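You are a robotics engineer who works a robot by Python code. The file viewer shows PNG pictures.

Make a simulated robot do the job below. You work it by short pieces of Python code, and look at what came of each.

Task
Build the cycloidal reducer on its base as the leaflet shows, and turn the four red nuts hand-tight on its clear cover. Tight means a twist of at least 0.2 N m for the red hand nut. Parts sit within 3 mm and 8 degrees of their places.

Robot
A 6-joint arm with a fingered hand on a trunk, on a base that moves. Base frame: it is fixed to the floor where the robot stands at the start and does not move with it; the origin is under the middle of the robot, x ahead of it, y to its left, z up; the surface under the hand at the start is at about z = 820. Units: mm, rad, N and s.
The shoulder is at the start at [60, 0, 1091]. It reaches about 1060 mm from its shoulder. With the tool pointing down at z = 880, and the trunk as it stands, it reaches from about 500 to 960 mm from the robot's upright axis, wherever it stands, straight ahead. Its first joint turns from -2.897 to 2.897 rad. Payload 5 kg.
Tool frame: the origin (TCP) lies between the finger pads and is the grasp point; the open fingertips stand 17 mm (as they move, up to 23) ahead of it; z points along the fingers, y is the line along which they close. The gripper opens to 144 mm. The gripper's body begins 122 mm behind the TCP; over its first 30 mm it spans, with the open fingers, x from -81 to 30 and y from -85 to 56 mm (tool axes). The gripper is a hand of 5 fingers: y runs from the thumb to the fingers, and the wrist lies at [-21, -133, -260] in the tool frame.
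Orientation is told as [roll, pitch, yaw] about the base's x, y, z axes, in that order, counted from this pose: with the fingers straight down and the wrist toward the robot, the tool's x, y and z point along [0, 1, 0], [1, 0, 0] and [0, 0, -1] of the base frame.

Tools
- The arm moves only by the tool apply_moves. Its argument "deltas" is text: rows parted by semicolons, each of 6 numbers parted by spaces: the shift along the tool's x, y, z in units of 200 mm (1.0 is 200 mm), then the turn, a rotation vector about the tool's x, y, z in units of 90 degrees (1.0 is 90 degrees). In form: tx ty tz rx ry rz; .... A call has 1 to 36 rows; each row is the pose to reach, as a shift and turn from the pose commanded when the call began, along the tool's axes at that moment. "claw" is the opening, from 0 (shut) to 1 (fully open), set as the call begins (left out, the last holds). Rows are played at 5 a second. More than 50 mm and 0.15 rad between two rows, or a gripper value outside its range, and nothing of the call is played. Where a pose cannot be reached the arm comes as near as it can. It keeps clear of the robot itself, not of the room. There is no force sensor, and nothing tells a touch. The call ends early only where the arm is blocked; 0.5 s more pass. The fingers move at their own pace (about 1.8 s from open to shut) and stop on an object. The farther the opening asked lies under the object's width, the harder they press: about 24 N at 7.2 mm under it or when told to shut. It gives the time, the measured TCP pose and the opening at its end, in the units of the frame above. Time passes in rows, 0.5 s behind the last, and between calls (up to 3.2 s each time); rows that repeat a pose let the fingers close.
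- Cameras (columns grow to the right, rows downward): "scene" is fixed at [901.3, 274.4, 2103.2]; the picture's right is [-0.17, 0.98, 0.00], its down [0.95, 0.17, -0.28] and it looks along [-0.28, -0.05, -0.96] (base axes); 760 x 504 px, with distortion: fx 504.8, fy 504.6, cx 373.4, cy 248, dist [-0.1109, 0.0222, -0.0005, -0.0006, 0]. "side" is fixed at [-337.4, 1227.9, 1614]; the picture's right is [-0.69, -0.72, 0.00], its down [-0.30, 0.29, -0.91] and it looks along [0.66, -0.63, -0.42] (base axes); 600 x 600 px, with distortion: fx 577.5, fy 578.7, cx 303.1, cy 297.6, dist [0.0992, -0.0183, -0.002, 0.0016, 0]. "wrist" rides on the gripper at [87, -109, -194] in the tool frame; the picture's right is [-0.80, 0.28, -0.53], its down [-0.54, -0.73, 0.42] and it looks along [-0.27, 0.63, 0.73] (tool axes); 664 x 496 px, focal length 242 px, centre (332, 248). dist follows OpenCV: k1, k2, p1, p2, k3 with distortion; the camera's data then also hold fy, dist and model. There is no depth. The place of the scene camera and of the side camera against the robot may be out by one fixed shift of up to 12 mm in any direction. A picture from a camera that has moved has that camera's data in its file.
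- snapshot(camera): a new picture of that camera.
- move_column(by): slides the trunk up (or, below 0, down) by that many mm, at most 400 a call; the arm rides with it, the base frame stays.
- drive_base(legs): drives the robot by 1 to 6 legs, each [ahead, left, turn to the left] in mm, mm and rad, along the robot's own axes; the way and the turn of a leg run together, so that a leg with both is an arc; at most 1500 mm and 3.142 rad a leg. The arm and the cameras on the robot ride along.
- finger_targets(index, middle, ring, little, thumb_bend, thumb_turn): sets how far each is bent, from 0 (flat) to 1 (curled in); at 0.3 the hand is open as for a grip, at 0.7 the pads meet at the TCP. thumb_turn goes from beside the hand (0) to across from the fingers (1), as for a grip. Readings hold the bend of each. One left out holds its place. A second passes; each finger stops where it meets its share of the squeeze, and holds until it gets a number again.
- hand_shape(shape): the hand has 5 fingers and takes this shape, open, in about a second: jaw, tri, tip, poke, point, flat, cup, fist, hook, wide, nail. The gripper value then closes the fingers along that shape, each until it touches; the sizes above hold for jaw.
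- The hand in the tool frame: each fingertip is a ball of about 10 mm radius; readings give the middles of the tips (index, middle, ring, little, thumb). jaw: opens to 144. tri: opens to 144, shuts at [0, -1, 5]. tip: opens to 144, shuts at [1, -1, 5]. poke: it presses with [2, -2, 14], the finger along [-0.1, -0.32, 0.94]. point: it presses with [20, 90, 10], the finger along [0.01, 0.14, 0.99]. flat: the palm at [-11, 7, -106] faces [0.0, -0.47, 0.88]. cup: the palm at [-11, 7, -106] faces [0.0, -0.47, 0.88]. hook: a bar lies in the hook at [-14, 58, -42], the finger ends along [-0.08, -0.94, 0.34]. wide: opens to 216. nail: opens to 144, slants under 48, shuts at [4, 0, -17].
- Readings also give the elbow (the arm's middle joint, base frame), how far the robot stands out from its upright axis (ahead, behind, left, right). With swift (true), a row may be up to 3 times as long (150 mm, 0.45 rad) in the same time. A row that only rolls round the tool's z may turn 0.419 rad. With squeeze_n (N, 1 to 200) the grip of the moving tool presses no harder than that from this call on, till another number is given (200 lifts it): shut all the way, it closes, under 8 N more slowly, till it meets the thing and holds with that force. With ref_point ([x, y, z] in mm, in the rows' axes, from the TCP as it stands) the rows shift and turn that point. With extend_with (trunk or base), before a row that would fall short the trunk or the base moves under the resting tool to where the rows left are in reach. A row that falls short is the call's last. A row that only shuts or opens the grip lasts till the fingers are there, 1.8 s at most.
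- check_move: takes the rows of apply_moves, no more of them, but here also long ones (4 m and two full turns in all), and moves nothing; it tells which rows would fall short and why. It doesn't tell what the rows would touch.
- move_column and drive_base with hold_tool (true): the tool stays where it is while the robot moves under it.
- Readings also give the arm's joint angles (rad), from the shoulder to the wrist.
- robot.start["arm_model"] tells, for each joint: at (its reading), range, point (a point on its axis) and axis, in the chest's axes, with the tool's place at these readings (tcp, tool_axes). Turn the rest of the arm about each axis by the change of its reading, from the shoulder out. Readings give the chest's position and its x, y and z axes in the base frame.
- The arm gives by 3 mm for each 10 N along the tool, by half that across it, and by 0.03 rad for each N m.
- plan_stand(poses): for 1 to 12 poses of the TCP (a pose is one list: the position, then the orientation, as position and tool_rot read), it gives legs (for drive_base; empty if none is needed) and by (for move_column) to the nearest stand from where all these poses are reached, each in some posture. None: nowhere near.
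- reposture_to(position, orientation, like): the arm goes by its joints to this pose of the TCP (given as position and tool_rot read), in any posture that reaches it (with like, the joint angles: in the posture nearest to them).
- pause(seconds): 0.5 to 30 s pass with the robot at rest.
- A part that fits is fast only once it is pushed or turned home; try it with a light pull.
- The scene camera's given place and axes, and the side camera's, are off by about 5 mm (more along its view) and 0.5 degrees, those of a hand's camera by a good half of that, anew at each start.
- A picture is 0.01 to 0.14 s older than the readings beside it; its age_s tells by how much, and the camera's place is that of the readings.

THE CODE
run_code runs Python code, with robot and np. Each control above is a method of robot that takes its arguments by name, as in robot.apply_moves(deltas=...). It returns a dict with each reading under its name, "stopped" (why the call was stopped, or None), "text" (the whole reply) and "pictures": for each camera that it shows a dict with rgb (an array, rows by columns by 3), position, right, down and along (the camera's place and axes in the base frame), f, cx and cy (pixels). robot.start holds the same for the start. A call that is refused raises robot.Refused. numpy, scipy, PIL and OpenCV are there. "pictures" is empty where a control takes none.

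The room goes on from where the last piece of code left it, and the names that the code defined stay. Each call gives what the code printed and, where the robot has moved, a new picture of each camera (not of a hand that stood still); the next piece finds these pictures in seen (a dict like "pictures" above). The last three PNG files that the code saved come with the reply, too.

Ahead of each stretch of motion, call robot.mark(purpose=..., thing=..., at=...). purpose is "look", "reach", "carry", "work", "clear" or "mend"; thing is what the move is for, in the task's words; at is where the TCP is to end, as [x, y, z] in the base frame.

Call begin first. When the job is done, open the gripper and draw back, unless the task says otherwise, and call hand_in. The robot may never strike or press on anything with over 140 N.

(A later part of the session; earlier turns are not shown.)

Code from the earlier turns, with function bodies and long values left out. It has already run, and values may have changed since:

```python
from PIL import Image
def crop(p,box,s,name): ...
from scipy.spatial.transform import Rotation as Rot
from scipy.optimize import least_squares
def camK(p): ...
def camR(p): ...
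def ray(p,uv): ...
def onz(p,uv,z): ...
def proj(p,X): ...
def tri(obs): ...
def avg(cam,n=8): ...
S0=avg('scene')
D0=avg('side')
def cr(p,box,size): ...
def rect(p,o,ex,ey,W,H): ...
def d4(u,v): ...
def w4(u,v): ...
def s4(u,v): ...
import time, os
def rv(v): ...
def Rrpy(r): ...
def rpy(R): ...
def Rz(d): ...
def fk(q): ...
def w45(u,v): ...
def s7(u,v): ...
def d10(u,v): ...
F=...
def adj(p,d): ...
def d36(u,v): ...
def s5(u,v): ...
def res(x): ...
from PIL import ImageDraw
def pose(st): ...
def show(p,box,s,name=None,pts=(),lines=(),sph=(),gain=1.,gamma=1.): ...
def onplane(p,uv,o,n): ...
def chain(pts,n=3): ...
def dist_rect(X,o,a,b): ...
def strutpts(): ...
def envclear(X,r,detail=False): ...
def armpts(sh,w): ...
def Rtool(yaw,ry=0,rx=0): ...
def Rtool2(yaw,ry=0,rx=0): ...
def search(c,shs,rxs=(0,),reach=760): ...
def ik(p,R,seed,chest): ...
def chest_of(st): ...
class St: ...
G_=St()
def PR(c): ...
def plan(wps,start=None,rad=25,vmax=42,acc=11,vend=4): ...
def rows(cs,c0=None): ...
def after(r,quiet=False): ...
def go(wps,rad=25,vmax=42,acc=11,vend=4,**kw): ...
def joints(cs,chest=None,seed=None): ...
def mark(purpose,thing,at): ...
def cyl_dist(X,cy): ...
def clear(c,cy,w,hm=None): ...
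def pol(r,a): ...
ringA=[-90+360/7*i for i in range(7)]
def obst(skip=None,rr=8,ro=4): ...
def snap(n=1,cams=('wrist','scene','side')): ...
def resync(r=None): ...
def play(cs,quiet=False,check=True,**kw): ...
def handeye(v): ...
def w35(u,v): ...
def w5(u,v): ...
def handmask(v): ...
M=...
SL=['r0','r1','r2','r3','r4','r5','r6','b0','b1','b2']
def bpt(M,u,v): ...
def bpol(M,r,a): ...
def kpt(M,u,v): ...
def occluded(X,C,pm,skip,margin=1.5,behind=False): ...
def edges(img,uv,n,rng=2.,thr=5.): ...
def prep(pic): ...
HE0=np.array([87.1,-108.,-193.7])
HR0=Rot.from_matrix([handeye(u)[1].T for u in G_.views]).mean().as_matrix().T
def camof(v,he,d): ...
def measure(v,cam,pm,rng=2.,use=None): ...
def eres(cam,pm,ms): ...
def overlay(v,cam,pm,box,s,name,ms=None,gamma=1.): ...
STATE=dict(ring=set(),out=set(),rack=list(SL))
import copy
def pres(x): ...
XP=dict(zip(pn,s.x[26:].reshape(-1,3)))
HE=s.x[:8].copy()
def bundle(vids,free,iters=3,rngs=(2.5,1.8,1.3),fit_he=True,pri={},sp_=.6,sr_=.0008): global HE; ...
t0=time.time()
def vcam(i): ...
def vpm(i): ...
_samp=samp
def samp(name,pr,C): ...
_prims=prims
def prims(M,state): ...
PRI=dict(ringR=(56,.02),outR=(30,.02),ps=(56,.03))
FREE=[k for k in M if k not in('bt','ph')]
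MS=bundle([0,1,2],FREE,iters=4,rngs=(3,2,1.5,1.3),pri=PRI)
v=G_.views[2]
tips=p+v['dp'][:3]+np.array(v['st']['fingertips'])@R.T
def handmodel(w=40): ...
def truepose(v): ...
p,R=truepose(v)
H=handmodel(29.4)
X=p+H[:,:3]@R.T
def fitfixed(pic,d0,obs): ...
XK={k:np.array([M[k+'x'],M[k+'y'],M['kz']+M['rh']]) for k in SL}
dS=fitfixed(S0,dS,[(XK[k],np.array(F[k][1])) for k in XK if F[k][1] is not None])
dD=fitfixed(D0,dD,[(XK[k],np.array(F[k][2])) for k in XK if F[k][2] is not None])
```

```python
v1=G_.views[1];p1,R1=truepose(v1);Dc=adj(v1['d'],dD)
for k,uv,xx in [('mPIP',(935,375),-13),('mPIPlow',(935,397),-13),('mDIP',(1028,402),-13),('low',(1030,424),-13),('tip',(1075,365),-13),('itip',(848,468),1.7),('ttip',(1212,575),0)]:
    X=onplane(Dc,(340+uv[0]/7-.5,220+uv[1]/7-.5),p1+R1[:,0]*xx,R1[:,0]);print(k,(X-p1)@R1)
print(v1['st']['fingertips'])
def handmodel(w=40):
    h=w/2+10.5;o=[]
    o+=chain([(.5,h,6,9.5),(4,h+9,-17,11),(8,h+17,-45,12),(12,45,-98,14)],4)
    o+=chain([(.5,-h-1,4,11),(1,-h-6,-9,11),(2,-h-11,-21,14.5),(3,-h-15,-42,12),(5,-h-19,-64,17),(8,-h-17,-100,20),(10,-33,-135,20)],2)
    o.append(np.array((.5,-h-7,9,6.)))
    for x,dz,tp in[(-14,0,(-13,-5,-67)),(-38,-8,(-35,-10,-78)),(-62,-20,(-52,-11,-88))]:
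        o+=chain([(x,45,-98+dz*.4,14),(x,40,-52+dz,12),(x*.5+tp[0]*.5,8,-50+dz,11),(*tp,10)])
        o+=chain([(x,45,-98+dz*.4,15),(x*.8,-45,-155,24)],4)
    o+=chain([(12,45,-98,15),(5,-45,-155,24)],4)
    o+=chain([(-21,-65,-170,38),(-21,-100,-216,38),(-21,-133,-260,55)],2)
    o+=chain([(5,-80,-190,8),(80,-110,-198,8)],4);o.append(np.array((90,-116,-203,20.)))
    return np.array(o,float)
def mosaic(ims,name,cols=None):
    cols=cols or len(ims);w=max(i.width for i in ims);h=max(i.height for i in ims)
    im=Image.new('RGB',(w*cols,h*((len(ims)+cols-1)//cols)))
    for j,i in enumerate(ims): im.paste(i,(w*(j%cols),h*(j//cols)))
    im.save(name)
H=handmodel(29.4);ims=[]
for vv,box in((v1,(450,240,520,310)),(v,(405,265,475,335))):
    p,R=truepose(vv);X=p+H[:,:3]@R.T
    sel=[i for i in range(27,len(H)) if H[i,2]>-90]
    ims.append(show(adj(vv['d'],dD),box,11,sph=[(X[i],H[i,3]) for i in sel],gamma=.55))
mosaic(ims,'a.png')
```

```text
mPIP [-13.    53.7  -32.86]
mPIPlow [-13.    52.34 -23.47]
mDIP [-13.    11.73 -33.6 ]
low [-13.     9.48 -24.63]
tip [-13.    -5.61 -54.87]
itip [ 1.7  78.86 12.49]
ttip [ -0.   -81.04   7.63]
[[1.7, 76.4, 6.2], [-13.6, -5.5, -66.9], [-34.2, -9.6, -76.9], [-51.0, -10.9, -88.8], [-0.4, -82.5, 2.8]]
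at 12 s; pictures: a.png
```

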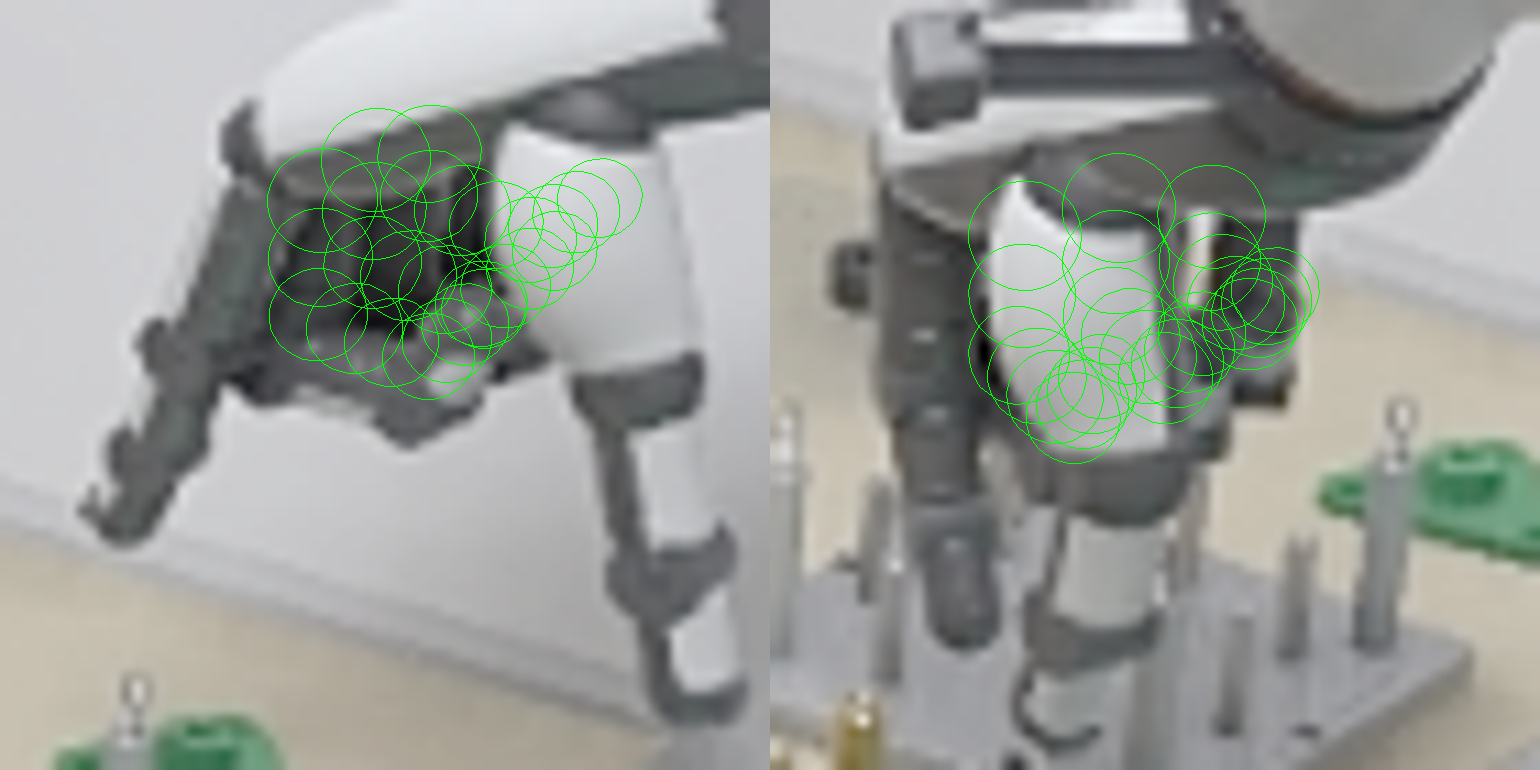

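```python
def handmodel(w=40):
    h=w/2+10.5;o=[]
    o+=chain([(.5,h,6,9.5),(4,h+9,-17,11),(8,h+17,-45,12),(12,45,-98,14)],4)
    o+=chain([(.5,-h-1,4,11),(1,-h-6,-9,11),(2,-h-11,-21,14.5),(3,-h-15,-42,12),(5,-h-19,-64,17),(8,-h-17,-100,20),(10,-33,-135,20)],2)
    o.append(np.array((.5,-h-7,9,6.)))
    for mcp,pip,dip,tp in[((-12,45,-98,14),(-13,51,-40,12),(-13,12,-39,11),(-13,-5,-67,10)),((-37,43,-103,14),(-36,47,-47,12),(-36,8,-48,11),(-35,-10,-78,10)),((-64,38,-112,14),(-59,42,-58,12),(-55,6,-59,11),(-52,-11,-88,10))]:
        o+=chain([mcp,pip,dip,tp],4)
        o+=chain([mcp,(mcp[0]*.8,-45,-155,24)],4)
    o+=chain([(12,45,-98,15),(5,-45,-155,24)],4)
    o+=chain([(-21,-65,-170,38),(-21,-100,-216,38),(-21,-133,-260,55)],2)
    o+=chain([(5,-80,-190,8),(80,-110,-198,8)],4);o.append(np.array((90,-116,-203,20.)))
    return np.array(o,float)
PC=np.array([.6,-.5,5.])
def tcp_for(X,yaw,ry=0,rx=0,pc=None):
    return np.r_[np.array(X,float)-Rtool2(yaw,ry,rx)@(PC if pc is None else pc),yaw,ry,rx]
def cyls(state,skip=()):
    return [(p[1],p[2],p[3],p[5]) for k,p in prims(M,state).items() if p[0]=='cyl' and k not in skip]
yaws=np.arange(-105,106,15)
full=dict(ring=set(range(7)),out=set(),rack=[])
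for ry in(0,-15,-30):
    print('ry',ry,'   ',yaws)
    for i in range(7): print('ring',i,'   ',np.round([clear(tcp_for([*bpol(M,56,ringA[i]),M['bz']+28],y,ry),cyls(full,['ringS%d'%i]),24) for y in yaws]).astype(int).tolist())
    for i in range(3): print('out ',i,'   ',np.round([clear(tcp_for([*bpol(M,30,120*i),M['bz']+36],y,ry),cyls(dict(ring=set(range(7)),out={0,1,2},rack=[]),['outS%d'%i]),21) for y in yaws]).astype(int).tolist())
    for k in('r0','r1','r2','b0'): print(k,'       ',np.round([clear(tcp_for([M[k+'x'],M[k+'y'],851],y,ry),cyls(STATE,['S'+k]),28) for y in yaws]).astype(int).tolist())
```

```text
ry 0     [-105  -90  -75  -60  -45  -30  -15    0   15   30   45   60   75   90  105]
ring 0     [6, 2, -3, -6, -4, 3, 3, 2, -10, -3, -2, 1, 4, 1, -5]
ring 1     [4, -2, -9, -15, -10, -10, -9, -7, -3, 2, 5, 6, 2, -3, -9]
ring 2     [-4, -10, -7, 0, -1, 6, 5, -1, -7, -12, -7, -1, -8, -7, -10]
ring 3     [-1, -1, 6, 4, 4, 3, -5, -13, -12, -9, -8, -4, 0, 0, 2]
ring 4     [0, -4, -10, -10, -3, -6, -14, -15, -9, -1, 5, 4, 2, -4, -10]
ring 5     [-2, -9, -9, -2, 0, 4, 2, -1, 0, 2, 4, 4, -6, -9, -8]
ring 6     [-10, -10, -9, -7, -3, 2, 2, -5, -10, -6, -9, -15, -12, -6, 0]
out  0     [1, 2, -1, -1, 0, -2, -9, -16, -14, -9, -9, -3, 1, 1, -3]
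out  1     [-2, -7, -11, -15, -8, -3, 3, 5, 1, 1, 5, 5, -1, -6, -9]
out  2     [-14, -7, -3, -5, -3, 1, -1, -6, -9, -8, -11, -15, -8, -1, -5]
r0         [-2, -6, -6, -2, -5, 3, 1, -2, 1, 7, 10, 3, -3, -6, -3]
r1         [-3, -6, -5, 1, 8, 7, 1, -2, 1, 7, 10, 3, -4, -6, -5]
r2         [-4, -6, -5, 1, 8, 7, 1, -2, 1, 7, 10, 3, -4, -6, -5]
b0         [-1, -5, -3, 2, 9, 7, 1, -2, -1, 4, 11, 4, -2, -5, -2]
ry -15     [-105  -90  -75  -60  -45  -30  -15    0   15   30   45   60   75   90  105]
ring 0     [9, 3, -2, -6, -6, -2, -1, -7, -3, 2, 6, 0, -1, -2, -7]
ring 1     [1, -5, -11, -15, -11, -5, 0, 5, 7, 4, 3, 3, 3, -3, -9]
ring 2     [2, -6, -11, -8, 2, 3, 6, 0, -6, -12, -9, -9, -9, -8, -5]
ring 3     [1, 7, 4, 3, 4, -3, -11, -15, -9, -5, 2, 4, 2, 0, 6]
ring 4     [0, -6, -11, -9, -4, -2, -8, -16, -15, -7, 1, 3, 2, -4, -9]
ring 5     [4, -5, -10, -9, -1, -1, 1, 0, -1, 4, 3, -7, -11, -7, -7]
ring 6     [-10, -4, 1, 3, 4, 3, -1, -7, -10, -5, -9, -15, -13, -9, -3]
out  0     [1, 1, -2, -1, 1, 0, -5, -11, -18, -13, -9, -4, 2, 2, -3]
out  1     [-2, -8, -15, -11, -8, -3, -1, 3, 1, 2, 4, 4, -1, -6, -9]
out  2     [-18, -13, -5, -5, -3, 1, -1, -6, -8, -8, -15, -11, -6, -1, -5]
r0         [-1, -6, -6, -1, 5, 3, -1, -2, 3, 8, 7, 0, -6, -6, -2]
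r1         [-6, -6, -6, -1, 5, 3, -1, -2, 3, 8, 7, 0, -6, -7, -6]
r2         [-6, -7, -6, -1, 5, 3, -1, -2, 3, 8, 7, 0, -6, -7, -6]
b0         [0, -4, -4, 0, 6, 8, 2, -2, -2, 1, 7, 1, -4, -5, -1]
ry -30     [-105  -90  -75  -60  -45  -30  -15    0   15   30   45   60   75   90  105]
ring 0     [6, 4, -2, -6, -9, -8, -7, -5, 1, -3, -8, -8, 0, -7, -8]
ring 1     [-5, -9, -12, -14, -11, -5, -2, -5, 1, 4, 1, 1, -1, -6, -9]
ring 2     [3, -2, -10, -13, -8, 0, 2, 0, -6, -10, -11, -13, -9, -4, 1]
ring 3     [3, 4, 1, 1, 2, -6, -13, -13, -8, -4, 1, -1, 3, -3, -4]
ring 4     [-6, -8, -12, -9, -4, -2, -8, -12, -17, -11, -3, 2, 0, -3, -9]
ring 5     [0, 0, -8, -13, -10, -1, 0, -3, -1, 1, -4, -12, -9, -7, 4]
ring 6     [-11, -5, 1, 1, 1, 2, -5, -10, -9, -5, -9, -15, -15, -10, -5]
out  0     [-1, 0, -2, -1, 1, 0, -5, -9, -14, -16, -10, -4, 2, 1, -3]
out  1     [-4, -11, -16, -10, -8, -3, -3, -5, -1, 1, 3, 3, -2, -6, -9]
out  2     [-14, -16, -10, -5, -4, 1, -1, -6, -8, -11, -16, -10, -6, -1, -6]
r0         [-4, -5, -6, -5, 0, -1, -4, -1, 4, 8, 3, -4, -8, -6, -1]
r1         [-8, -6, -7, -5, 0, -1, -4, -1, 4, 8, 3, -4, -8, -7, -6]
r2         [-8, -7, -6, -5, 0, -1, -4, -1, 4, 8, 3, -4, -8, -7, -7]
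b0         [0, -4, -6, -4, 1, 7, 2, -1, -4, -2, 2, -3, -6, -5, 0]
at 12 s; pictures: none, as the robot has not moved
```

```python
def locate(v,use=None,rngs=(2.5,1.6,1.2),quiet=False):
    pm=prims(M,v['state']);dp=v['dp']
    for rng in rngs:
        ms=measure(v,camof(v,HE,dp),pm,rng,use)
        def f(d):
            r=eres(camof(v,HE,d),pm,ms)/.3;return np.r_[np.sign(r)*np.sqrt(.35*1.44*np.log1p((r/1.2)**2)),d[:3]/.8,d[3:]/.0012]
        s=least_squares(f,dp,x_scale=[1,1,1,.003,.003,.003]);dp=s.x
    v['dp']=dp;v['ms']=ms;r=eres(camof(v,HE,dp),pm,ms)
    if not quiet: print('locate n',len(r),'med',np.median(np.abs(r)).round(2),'dp',dp[:3],np.degrees(dp[3:]))
    return dp
def to_c(p,R,guess):
    a=least_squares(lambda a:Rot.from_matrix(Rtool2(*a)@R.T).as_rotvec(),guess[3:]).x;return np.r_[p,a]
def rebase(v,rot=True):
    c=to_c(*truepose(v),G_.c)
    print('true-cmd',c-G_.c)
    if rot: G_.c=c
    else: G_.c[:3]=c[:3]
def look(n=2,use=None,mask=None,extra=None,loc=True):
    v=snap(n);v['state']=copy.deepcopy(STATE);v['dp']=np.zeros(6);v['i']=len(G_.views)-1
    if mask: v['mask']=mask
    if loc: locate(v,use)
    return v
def grip(claw=0,sq=10,n=1):
    r=robot.apply_moves(deltas='; '.join(['0 0 0 0 0 0']*n),claw=claw,squeeze_n=sq);after(r);print(r['fingertips'][0],r['fingertips'][4]);return r
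def pathclear(cs,cy,w): return np.round([clear(c,cy,w) for c in cs],1)
rebase(G_.views[2])
g=tcp_for([M['r0x'],M['r0y'],M['kz']+M['rh']-7],-42,-15);print(g)
cs=plan([g+[0,0,20,0,0,0],g],rad=8,vmax=14,acc=6,vend=3);print(pathclear(cs,cyls(STATE),29.4))
mark('reach','steel roller',g)
play(cs)
v=look();p,R=truepose(v);print('sleeve in tool',(np.array([M['r0x'],M['r0y'],M['kz']+M['rh']-7])-p)@R, to_c(p,R,g)-g)
overlay(v,vcam(-1),vpm(-1),(240,220,400,380),8,'a.png',v['ms'],gamma=.7)
```

```text
true-cmd [-0.67  1.11  2.2   0.17 -0.12 -0.23]
[450.29  28.07 856.16 -42.   -15.     0.  ]
[26.9 25.5 23.3 21.2 19.1 17.2 15.3 13.6 12.2  8.3  6.9  6.5]
t 15.2 v 2 cmd [450.29  28.07 856.16 -42.   -15.     0.  ] err [ 1.01  0.43 -1.86] [ 0.1   0.3  -0.17] w 29.4 stop None q [-0.309, 0.22, 0.0, 1.836, -1.136, 1.279, 0.981] chest [-148.1, 0.2, 930.3]
locate n 442 med 0.25 dp [ 0.98  1.44 -0.31] [-0.05  0.03  0.11]
sleeve in tool [-2.58 -0.71  3.62] [ 1.99  1.88 -2.17 -0.06 -0.18  0.27]
at 15 s; pictures: scene, wrist, side, a.png
```

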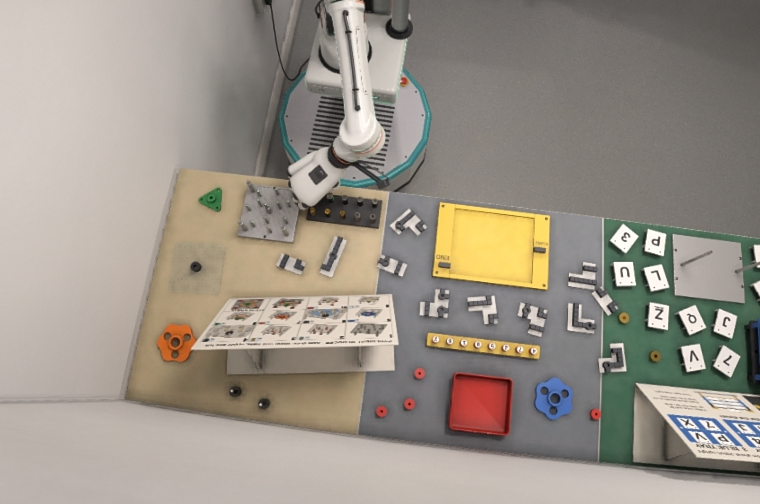

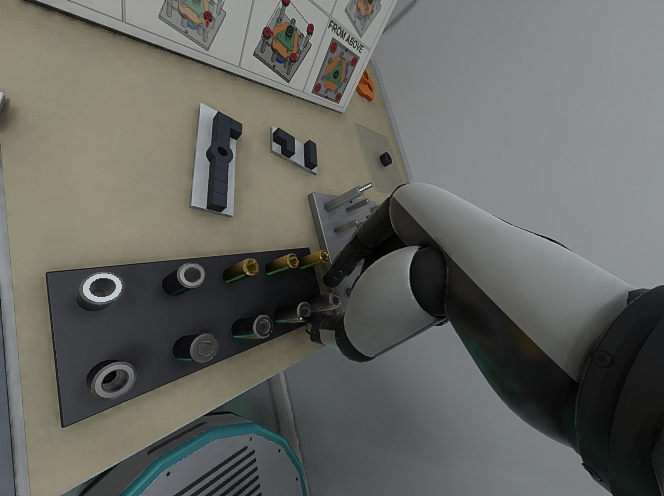

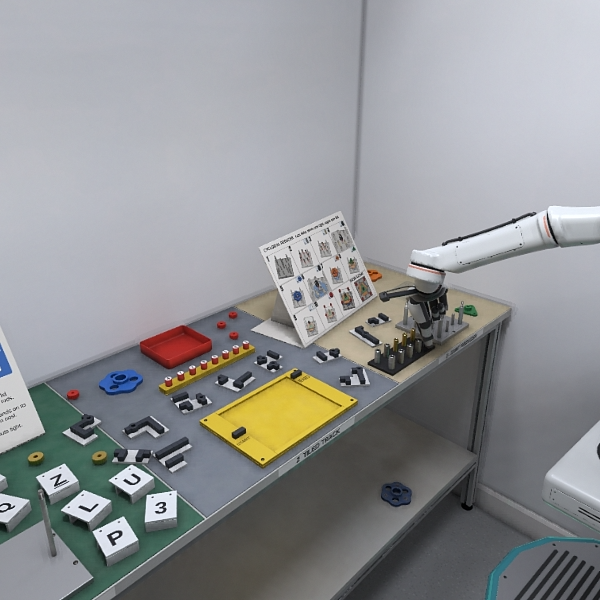

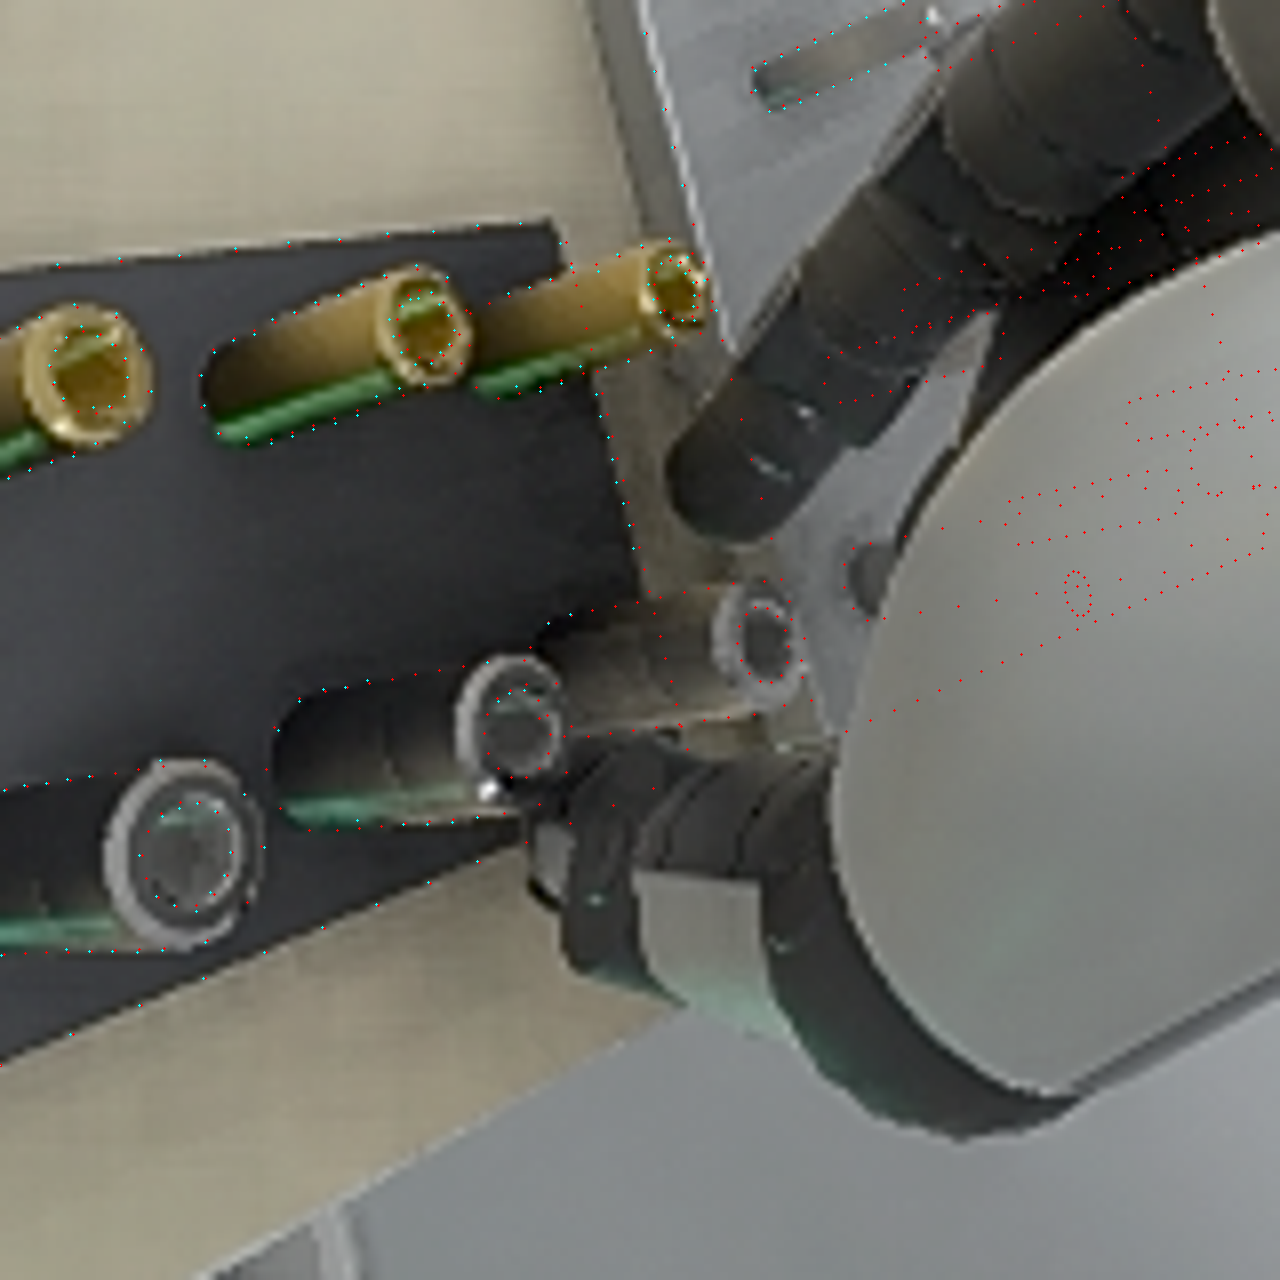

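```python
MS=bundle([0,1,2,3],FREE,iters=3,rngs=(2,1.5,1.3),pri=PRI)
v=G_.views[3];p,R=truepose(v);X=np.array([M['r0x'],M['r0y'],M['kz']+M['rh']-7]);print('sleeve in tool',(X-p)@R, to_c(p,R,g)-g)
tips=p+np.array(v['st']['fingertips'])@R.T
show(vcam(3),(290,250,370,350),12,'a.png',sph=[(tips[0],9),(tips[4],11)],pts=[X,X+[0,0,7]],lines=[[tips[0],tips[4]]],gamma=.6)
for u in G_.views:
    pf,Rf,_=fk(np.array(u['st']['joint angles']));cp,cR=chest_of(u['st']);pt,Rt=truepose(u)
    print('fk-true',cp+cR@pf-pt,np.degrees(Rot.from_matrix(cR@Rf@Rt.T).as_rotvec()),'camgiven',u['w']['position']-pt-Rt@HE0)
```

```text
n [896, 738, 468, 491] med px [0.11, 0.09, 0.13, 0.18]
bx=509.30(0.68) by=-86.56(0.63) ba=2.92(0.13) bz=827.59(1.25) bh=75.52(0.09) ringR=56.00(0.02) ringr=3.87(0.05) ringh=31.41(0.42) outR=30.00(0.02) outr=3.39(0.09) outh=37.89(0.69) ps=55.99(0.03) pr=5.81(0.06) sr=2.95(0.09) sh=70.52(0.40) scr=69.83(0.19) scrr=3.86(0.13) kx=466.16(0.66) ky=109.35(0.64) ka=2.96(0.13) kz=824.88(1.25) khx=39.44(0.08) khy=97.46(0.15) rr=7.82(0.03) rh=34.85(0.19) ri=4.54(0.03) br=6.37(0.04) bhh=34.60(0.20) bi=3.83(0.05) r0x=448.32(0.65) r0y=28.33(0.66) r1x=446.29(0.65) r1y=68.32(0.66) r2x=444.25(0.67) r2y=108.09(0.66) r3x=442.32(0.69) r3y=148.03(0.66) r4x=440.19(0.73) r4y=187.93(0.67) r5x=486.15(0.69) r5y=150.20(0.63) r6x=484.22(0.72) r6y=190.13(0.64) b0x=492.46(0.64) b0y=30.69(0.63) b1x=490.38(0.64) b1y=70.58(0.63) b2x=488.28(0.66) b2y=110.40(0.63) kt=8.97(0.47)
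HE [ 1.02 -3.56 -1.44] [0.14 0.1  0.02] [ 0.08 -0.04] sd [0.81 0.71 1.23] [0.07 0.06 0.12]
0 [-0.37 -0.16  0.34] [ 0.02  0.01 -0.01]
1 [-0.05 -0.32 -0.5 ] [-0.    0.02 -0.01]
2 [ 0.11 -0.14  0.26] [ 0.01 -0.    0.01]
3 [ 0.32  0.63 -0.09] [-0.03 -0.    0.02]
sleeve in tool [-2.32 -1.9   2.16] [ 1.33  1.06 -1.95 -0.15 -0.15  0.27]
fk-true [-0.8   1.14  0.33] [ 0.01  0.03 -0.05] camgiven [ 0.4  -0.09  1.12]
fk-true [-0.04 -0.17 -0.93] [ 0.03  0.02 -0.01] camgiven [-0.04  1.   -0.12]
fk-true [ 0.44 -0.43 -1.05] [-0.02  0.03 -0.03] camgiven [ 0.41 -0.35 -1.77]
fk-true [-1.03 -0.99 -1.72] [ 0.    0.02 -0.1 ] camgiven [-0.68 -0.84 -0.22]
at 15 s; pictures: a.png
```

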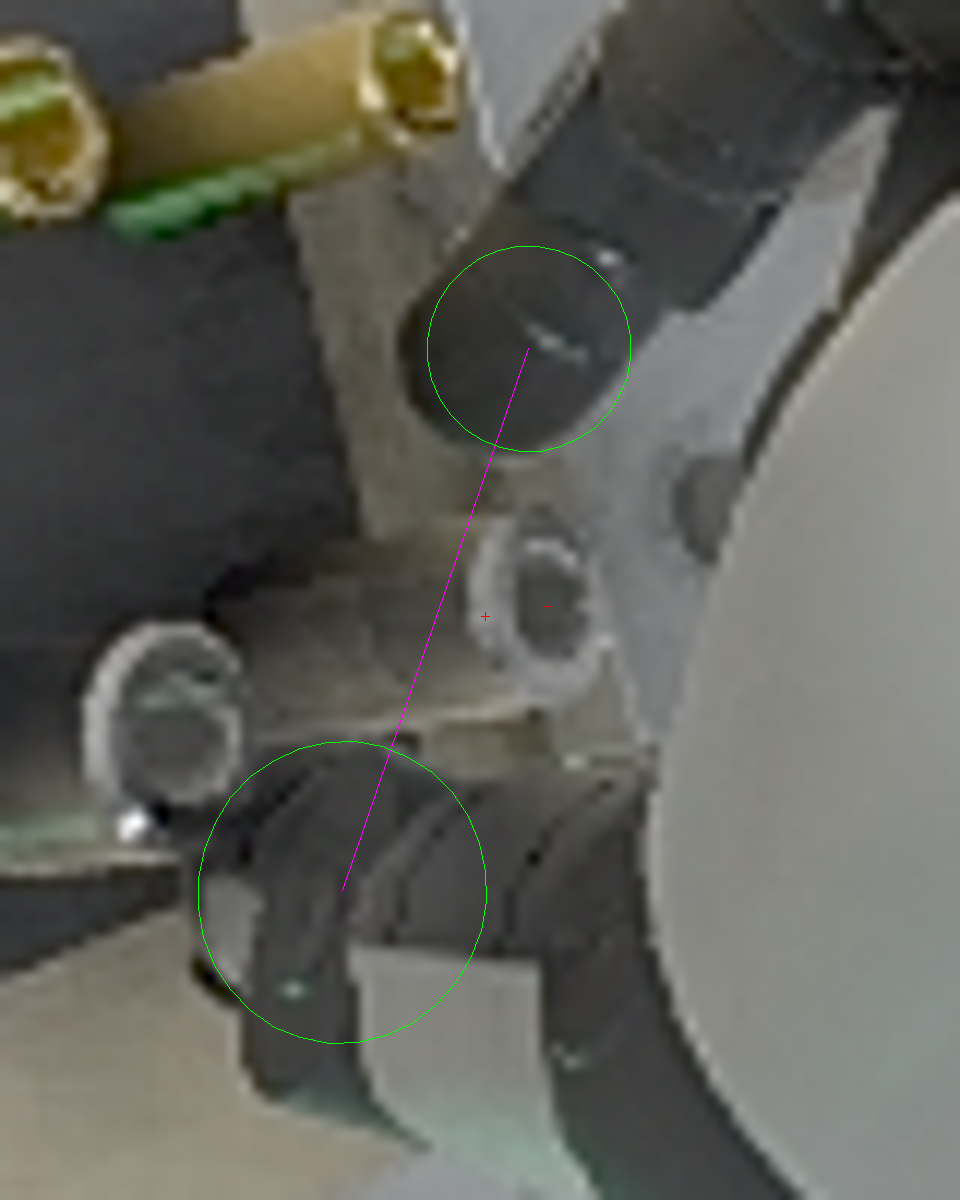

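```python
_pose=pose
CH={}
def fuse(v):
    st=v['st'];p1,R1=_pose(st);w=v['w'];R2=camR(w).T@HR0;U,_,Vt=np.linalg.svd(R2);R2=U@Vt
    pf,Rf,_=fk(np.array(st['joint angles']));cp,cR=chest_of(st);R3=cR@Rf;U,_,Vt=np.linalg.svd(R3);R3=U@Vt
    R=Rot.from_matrix([R1,R2,R3]).mean().as_matrix();p=(p1+(w['position']-R@HE0)+.6*(cp+cR@pf))/2.6
    v['p0'],v['R0']=p,R
for u in G_.views:
    pt,Rt=truepose(u);fuse(u);u['dp']=np.r_[pt-u['p0'],Rot.from_matrix(Rt@u['R0'].T).as_rotvec()]
def truepose(v): return v['p0']+v['dp'][:3],rv(v['dp'][3:])@v['R0']
def camof(v,he,d):
    R2=rv(d[3:6])@v['R0'];C=v['p0']+d[:3]+R2@(HE0+he[:3]);A=HR0@rv(he[3:6]).T@R2.T
    return dict(position=C,right=A[0],down=A[1],along=A[2],f=242.3,cx=331.5+he[6],cy=247.5+he[7],rgb=v['w']['rgb'])
def look(n=2,use=None,mask=None,loc=True):
    v=snap(n);v['state']=copy.deepcopy(STATE);v['dp']=np.zeros(6);v['i']=len(G_.views)-1;fuse(v)
    if mask: v['mask']=mask
    if loc: locate(v,use)
    return v
MS=bundle([0,1,2,3],FREE,iters=2,rngs=(1.5,1.3),pri=PRI,sp_=.5)
v=G_.views[3];rebase(v)
g=tcp_for([M['r0x'],M['r0y'],M['kz']+M['rh']-7],-42,-15);print(g-G_.c)
play([(G_.c+g)/2,g])
grip(0,10)
v=look();p,R=truepose(v);X=np.array([M['r0x'],M['r0y'],M['kz']+M['rh']-7]);print('sleeve in tool',(X-p)@R, to_c(p,R,g)-g)
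overlay(v,vcam(-1),vpm(-1),(290,250,370,350),12,'a.png',v['ms'],gamma=.6)
```

```text
n [896, 737, 466, 490] med px [0.12, 0.09, 0.13, 0.19]
bx=508.72(0.63) by=-86.54(0.59) ba=2.89(0.12) bz=827.60(1.22) bh=75.54(0.09) ringR=56.00(0.02) ringr=3.87(0.05) ringh=31.90(0.43) outR=30.00(0.02) outr=3.39(0.09) outh=37.91(0.69) ps=56.00(0.03) pr=5.82(0.06) sr=2.96(0.09) sh=70.53(0.40) scr=69.84(0.19) scrr=3.87(0.13) kx=465.68(0.64) ky=109.36(0.62) ka=2.92(0.13) kz=824.86(1.22) khx=39.42(0.08) khy=97.39(0.15) rr=7.82(0.03) rh=34.88(0.19) ri=4.55(0.03) br=6.37(0.04) bhh=34.61(0.20) bi=3.82(0.05) r0x=447.79(0.62) r0y=28.40(0.63) r1x=445.78(0.62) r1y=68.39(0.63) r2x=443.75(0.64) r2y=108.13(0.63) r3x=441.83(0.67) r3y=148.04(0.64) r4x=439.76(0.71) r4y=187.91(0.65) r5x=485.66(0.66) r5y=150.20(0.61) r6x=483.73(0.70) r6y=190.08(0.61) b0x=491.93(0.61) b0y=30.73(0.60) b1x=489.86(0.62) b1y=70.61(0.60) b2x=487.78(0.63) b2y=110.43(0.60) kt=9.10(0.47)
HE [ 1.09 -4.06 -1.83] [0.14 0.05 0.05] [0.2 0. ] sd [0.78 0.68 1.2 ] [0.07 0.06 0.11]
0 [-0.14 -0.01 -0.31] [ 0.    0.01 -0.01]
1 [-0.13 -0.37 -0.16] [ 0.01  0.02 -0.02]
2 [-0.2  -0.    0.48] [ 0.01 -0.    0.01]
3 [ 0.47  0.39 -0.01] [-0.03 -0.    0.03]
true-cmd [ 1.16  0.66 -2.41 -0.16 -0.14  0.21]
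[-2.81 -0.13  3.98  0.16  0.14 -0.21]
t 16.0 v 3 cmd [448.64  28.59 857.73 -42.   -15.     0.  ] err [-2.84 -0.89  0.07] [ 0.15  0.18 -0.17] w 29.4 stop None q [-0.311, 0.202, 0.0, 1.843, -1.136, 1.285, 0.974] chest [-148.2, 0.1, 930.3]
t 17.5 v 3 cmd [448.64  28.59 857.73 -42.   -15.     0.  ] err [-2.84 -0.99 -0.33] [ 0.15  0.18 -0.17] w 12.2 stop None q [-0.311, 0.204, 0.0, 1.843, -1.136, 1.285, 0.974] chest [-148.2, 0.1, 930.3]
[2.4, 13.4, 5.1] [0.2, -18.4, 3.7]
locate n 517 med 0.16 dp [1.4  0.26 0.14] [-0.03  0.    0.04]
sleeve in tool [ 1.54 -0.3   5.17] [-0.72 -0.52  0.4  -0.14 -0.01  0.16]
at 18 s; pictures: scene, wrist, side, a.png
```

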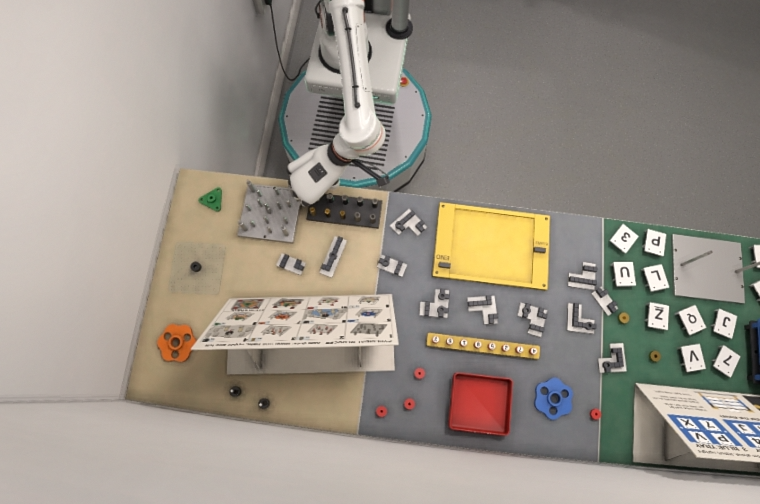

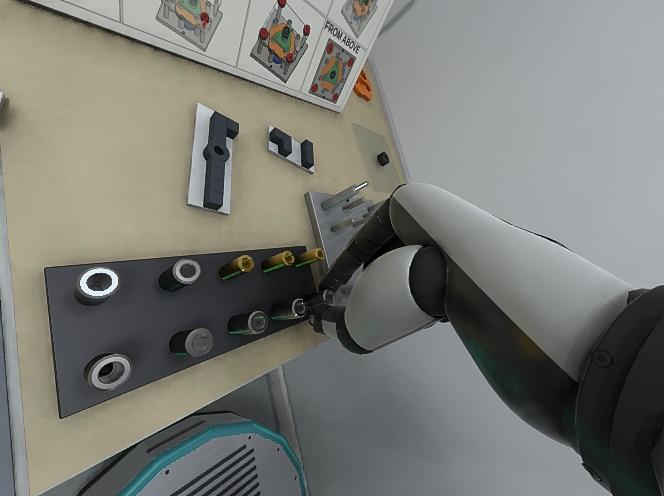

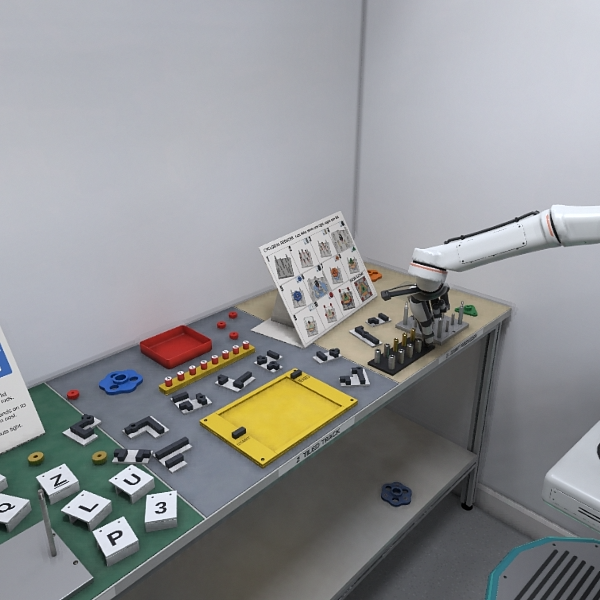

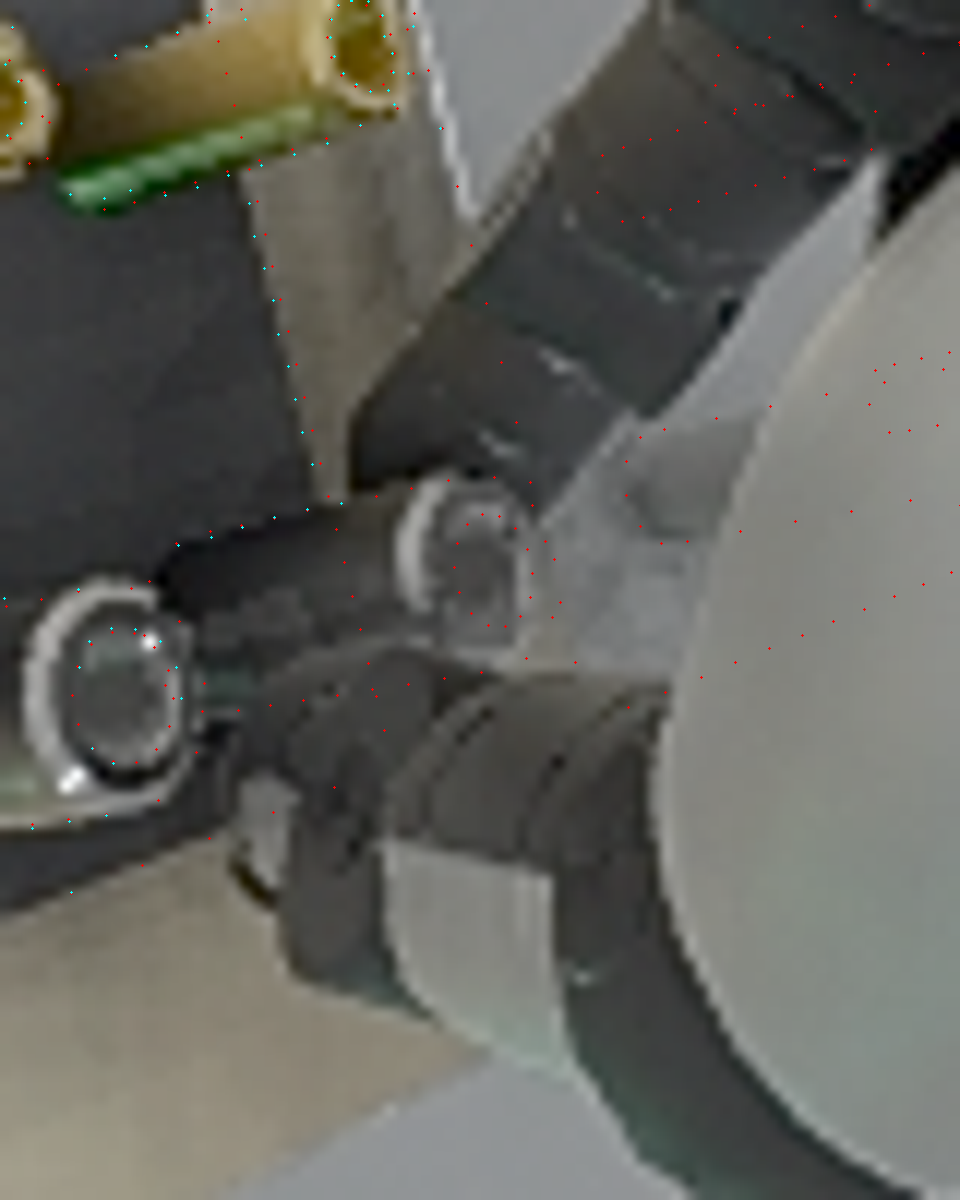

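```python
rebase(v)
p,R=truepose(v)
HELD=dict(top=(np.array([M['r0x'],M['r0y'],M['kz']+M['rh']])-p)@R,ax=np.array([0,0,-1.])@R,r=8.,ri=4.55,h=35.)
def heldsph(HELD):
    return np.array([np.r_[HELD['top']+HELD['ax']*t,HELD['r']] for t in np.linspace(8,HELD['h']-6,4)])
def place_c(xy,zb,yaw,ry,rx=0):
    R=Rtool2(yaw,ry,rx);return np.r_[np.r_[xy,zb]-R@(HELD['top']+HELD['ax']*HELD['h']),yaw,ry,rx]
STATE['rack'].remove('r0')
tgt=bpol(M,56,ringA[2]);hv=place_c(tgt,M['bz']+M['ringh']+6,-17,-15);print(hv)
c=G_.c.copy()
cs=plan([c+[0,0,62,0,0,0],np.r_[hv[:2],c[2]+66,hv[3:]],hv],rad=[30,22],vmax=36,acc=8,vend=3)
hm=np.vstack([handmodel(16),heldsph(HELD)]);print(len(cs),np.round([clear(q,cyls(STATE),16,hm) for q in cs]))
mark('carry','steel roller',place_c(tgt,M['bz'],-17,-15))
play(cs)
v=look(4);p,R=truepose(v);print(to_c(p,R,hv)-hv)
def cylpts(top,ax,r,h,C,ri=None):
    ax=ax/np.linalg.norm(ax);d=C-top;u=d-ax*(d@ax);D=np.linalg.norm(u);u/=D;w=np.cross(ax,u);da=np.arccos(r/D)
    e=lambda t:np.cos(t)[:,None]*u+np.sin(t)[:,None]*w
    X=[];T=[];tag=[]
    zs=np.linspace(2,h-1.5,14)[:,None]
    for s in(1,-1): X.append(top+ax*zs+r*e(np.array([s*da])));T.append(np.tile(ax,(14,1)));tag+=['s']*14
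    t=np.linspace(-.9,.9,11)*da;X.append(top+ax*(h-.2)+(r-.15)*e(t));T.append(e(t+np.pi/2));tag+=['b']*11
    t=np.pi+np.linspace(-.9,.9,11)*(np.pi-da);X.append(top+ax*.15+(r-.15)*e(t));T.append(e(t+np.pi/2));tag+=['t']*11
    if ri: t=np.linspace(0,2*np.pi,14,endpoint=False);X.append(top+ri*e(t));T.append(e(t+np.pi/2));tag+=['i']*14
    return np.vstack(X),np.vstack(T),np.array(tag)
def drawheld(v,box=(280,260,360,340),s=14,name='a.png',gamma=.6,H=None,extra=()):
    H=H or HELD;p,R=truepose(v);cam=camof(v,HE,v['dp'])
    im=overlay(v,cam,prims(M,v['state']),box,s,None,v.get('ms'),gamma=gamma);d=ImageDraw.Draw(im)
    X=cylpts(p+R@H['top'],R@H['ax'],H['r']-.15,H['h'],cam['position'],H['ri'])[0]
    for u in (proj(cam,X)+.5-box[:2])*s: d.ellipse([u[0]-1.5,u[1]-1.5,u[0]+1.5,u[1]+1.5],fill=(255,255,0))
    for u in extra: u=(u+.5-box[:2])*s;d.ellipse([u[0]-1.5,u[1]-1.5,u[0]+1.5,u[1]+1.5],fill=(0,255,0))
    if name: im.save(name)
    return im
drawheld(v)
show(v['d'],(385,280,445,340),16,'b.png',gamma=.8)
```

```text
true-cmd [-0.72 -0.52  0.4  -0.14 -0.01  0.16]
[562.78 -71.55 898.89 -17.   -15.     0.  ]
15 [10. 16. 25. 32. 34. 34. 33. 32. 26. 23. 22. 26. 19.  9.  4.]
t 21.0 v 4 cmd [562.78 -71.55 898.89 -17.   -15.     0.  ] err [-1.08  0.95 -0.49] [-0.12 -0.14 -0.19] w 11.5 stop None q [-0.021, 0.286, 0.0, 1.63, -0.836, 0.86, 0.363] chest [-148.0, -0.2, 930.3]
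locate n 472 med 0.2 dp [0.29 0.45 0.1 ] [0.09 0.   0.1 ]
[-0.15  1.41  0.67  0.02  0.08 -0.11]
at 21 s; pictures: scene, wrist, side, a.png, b.png
```

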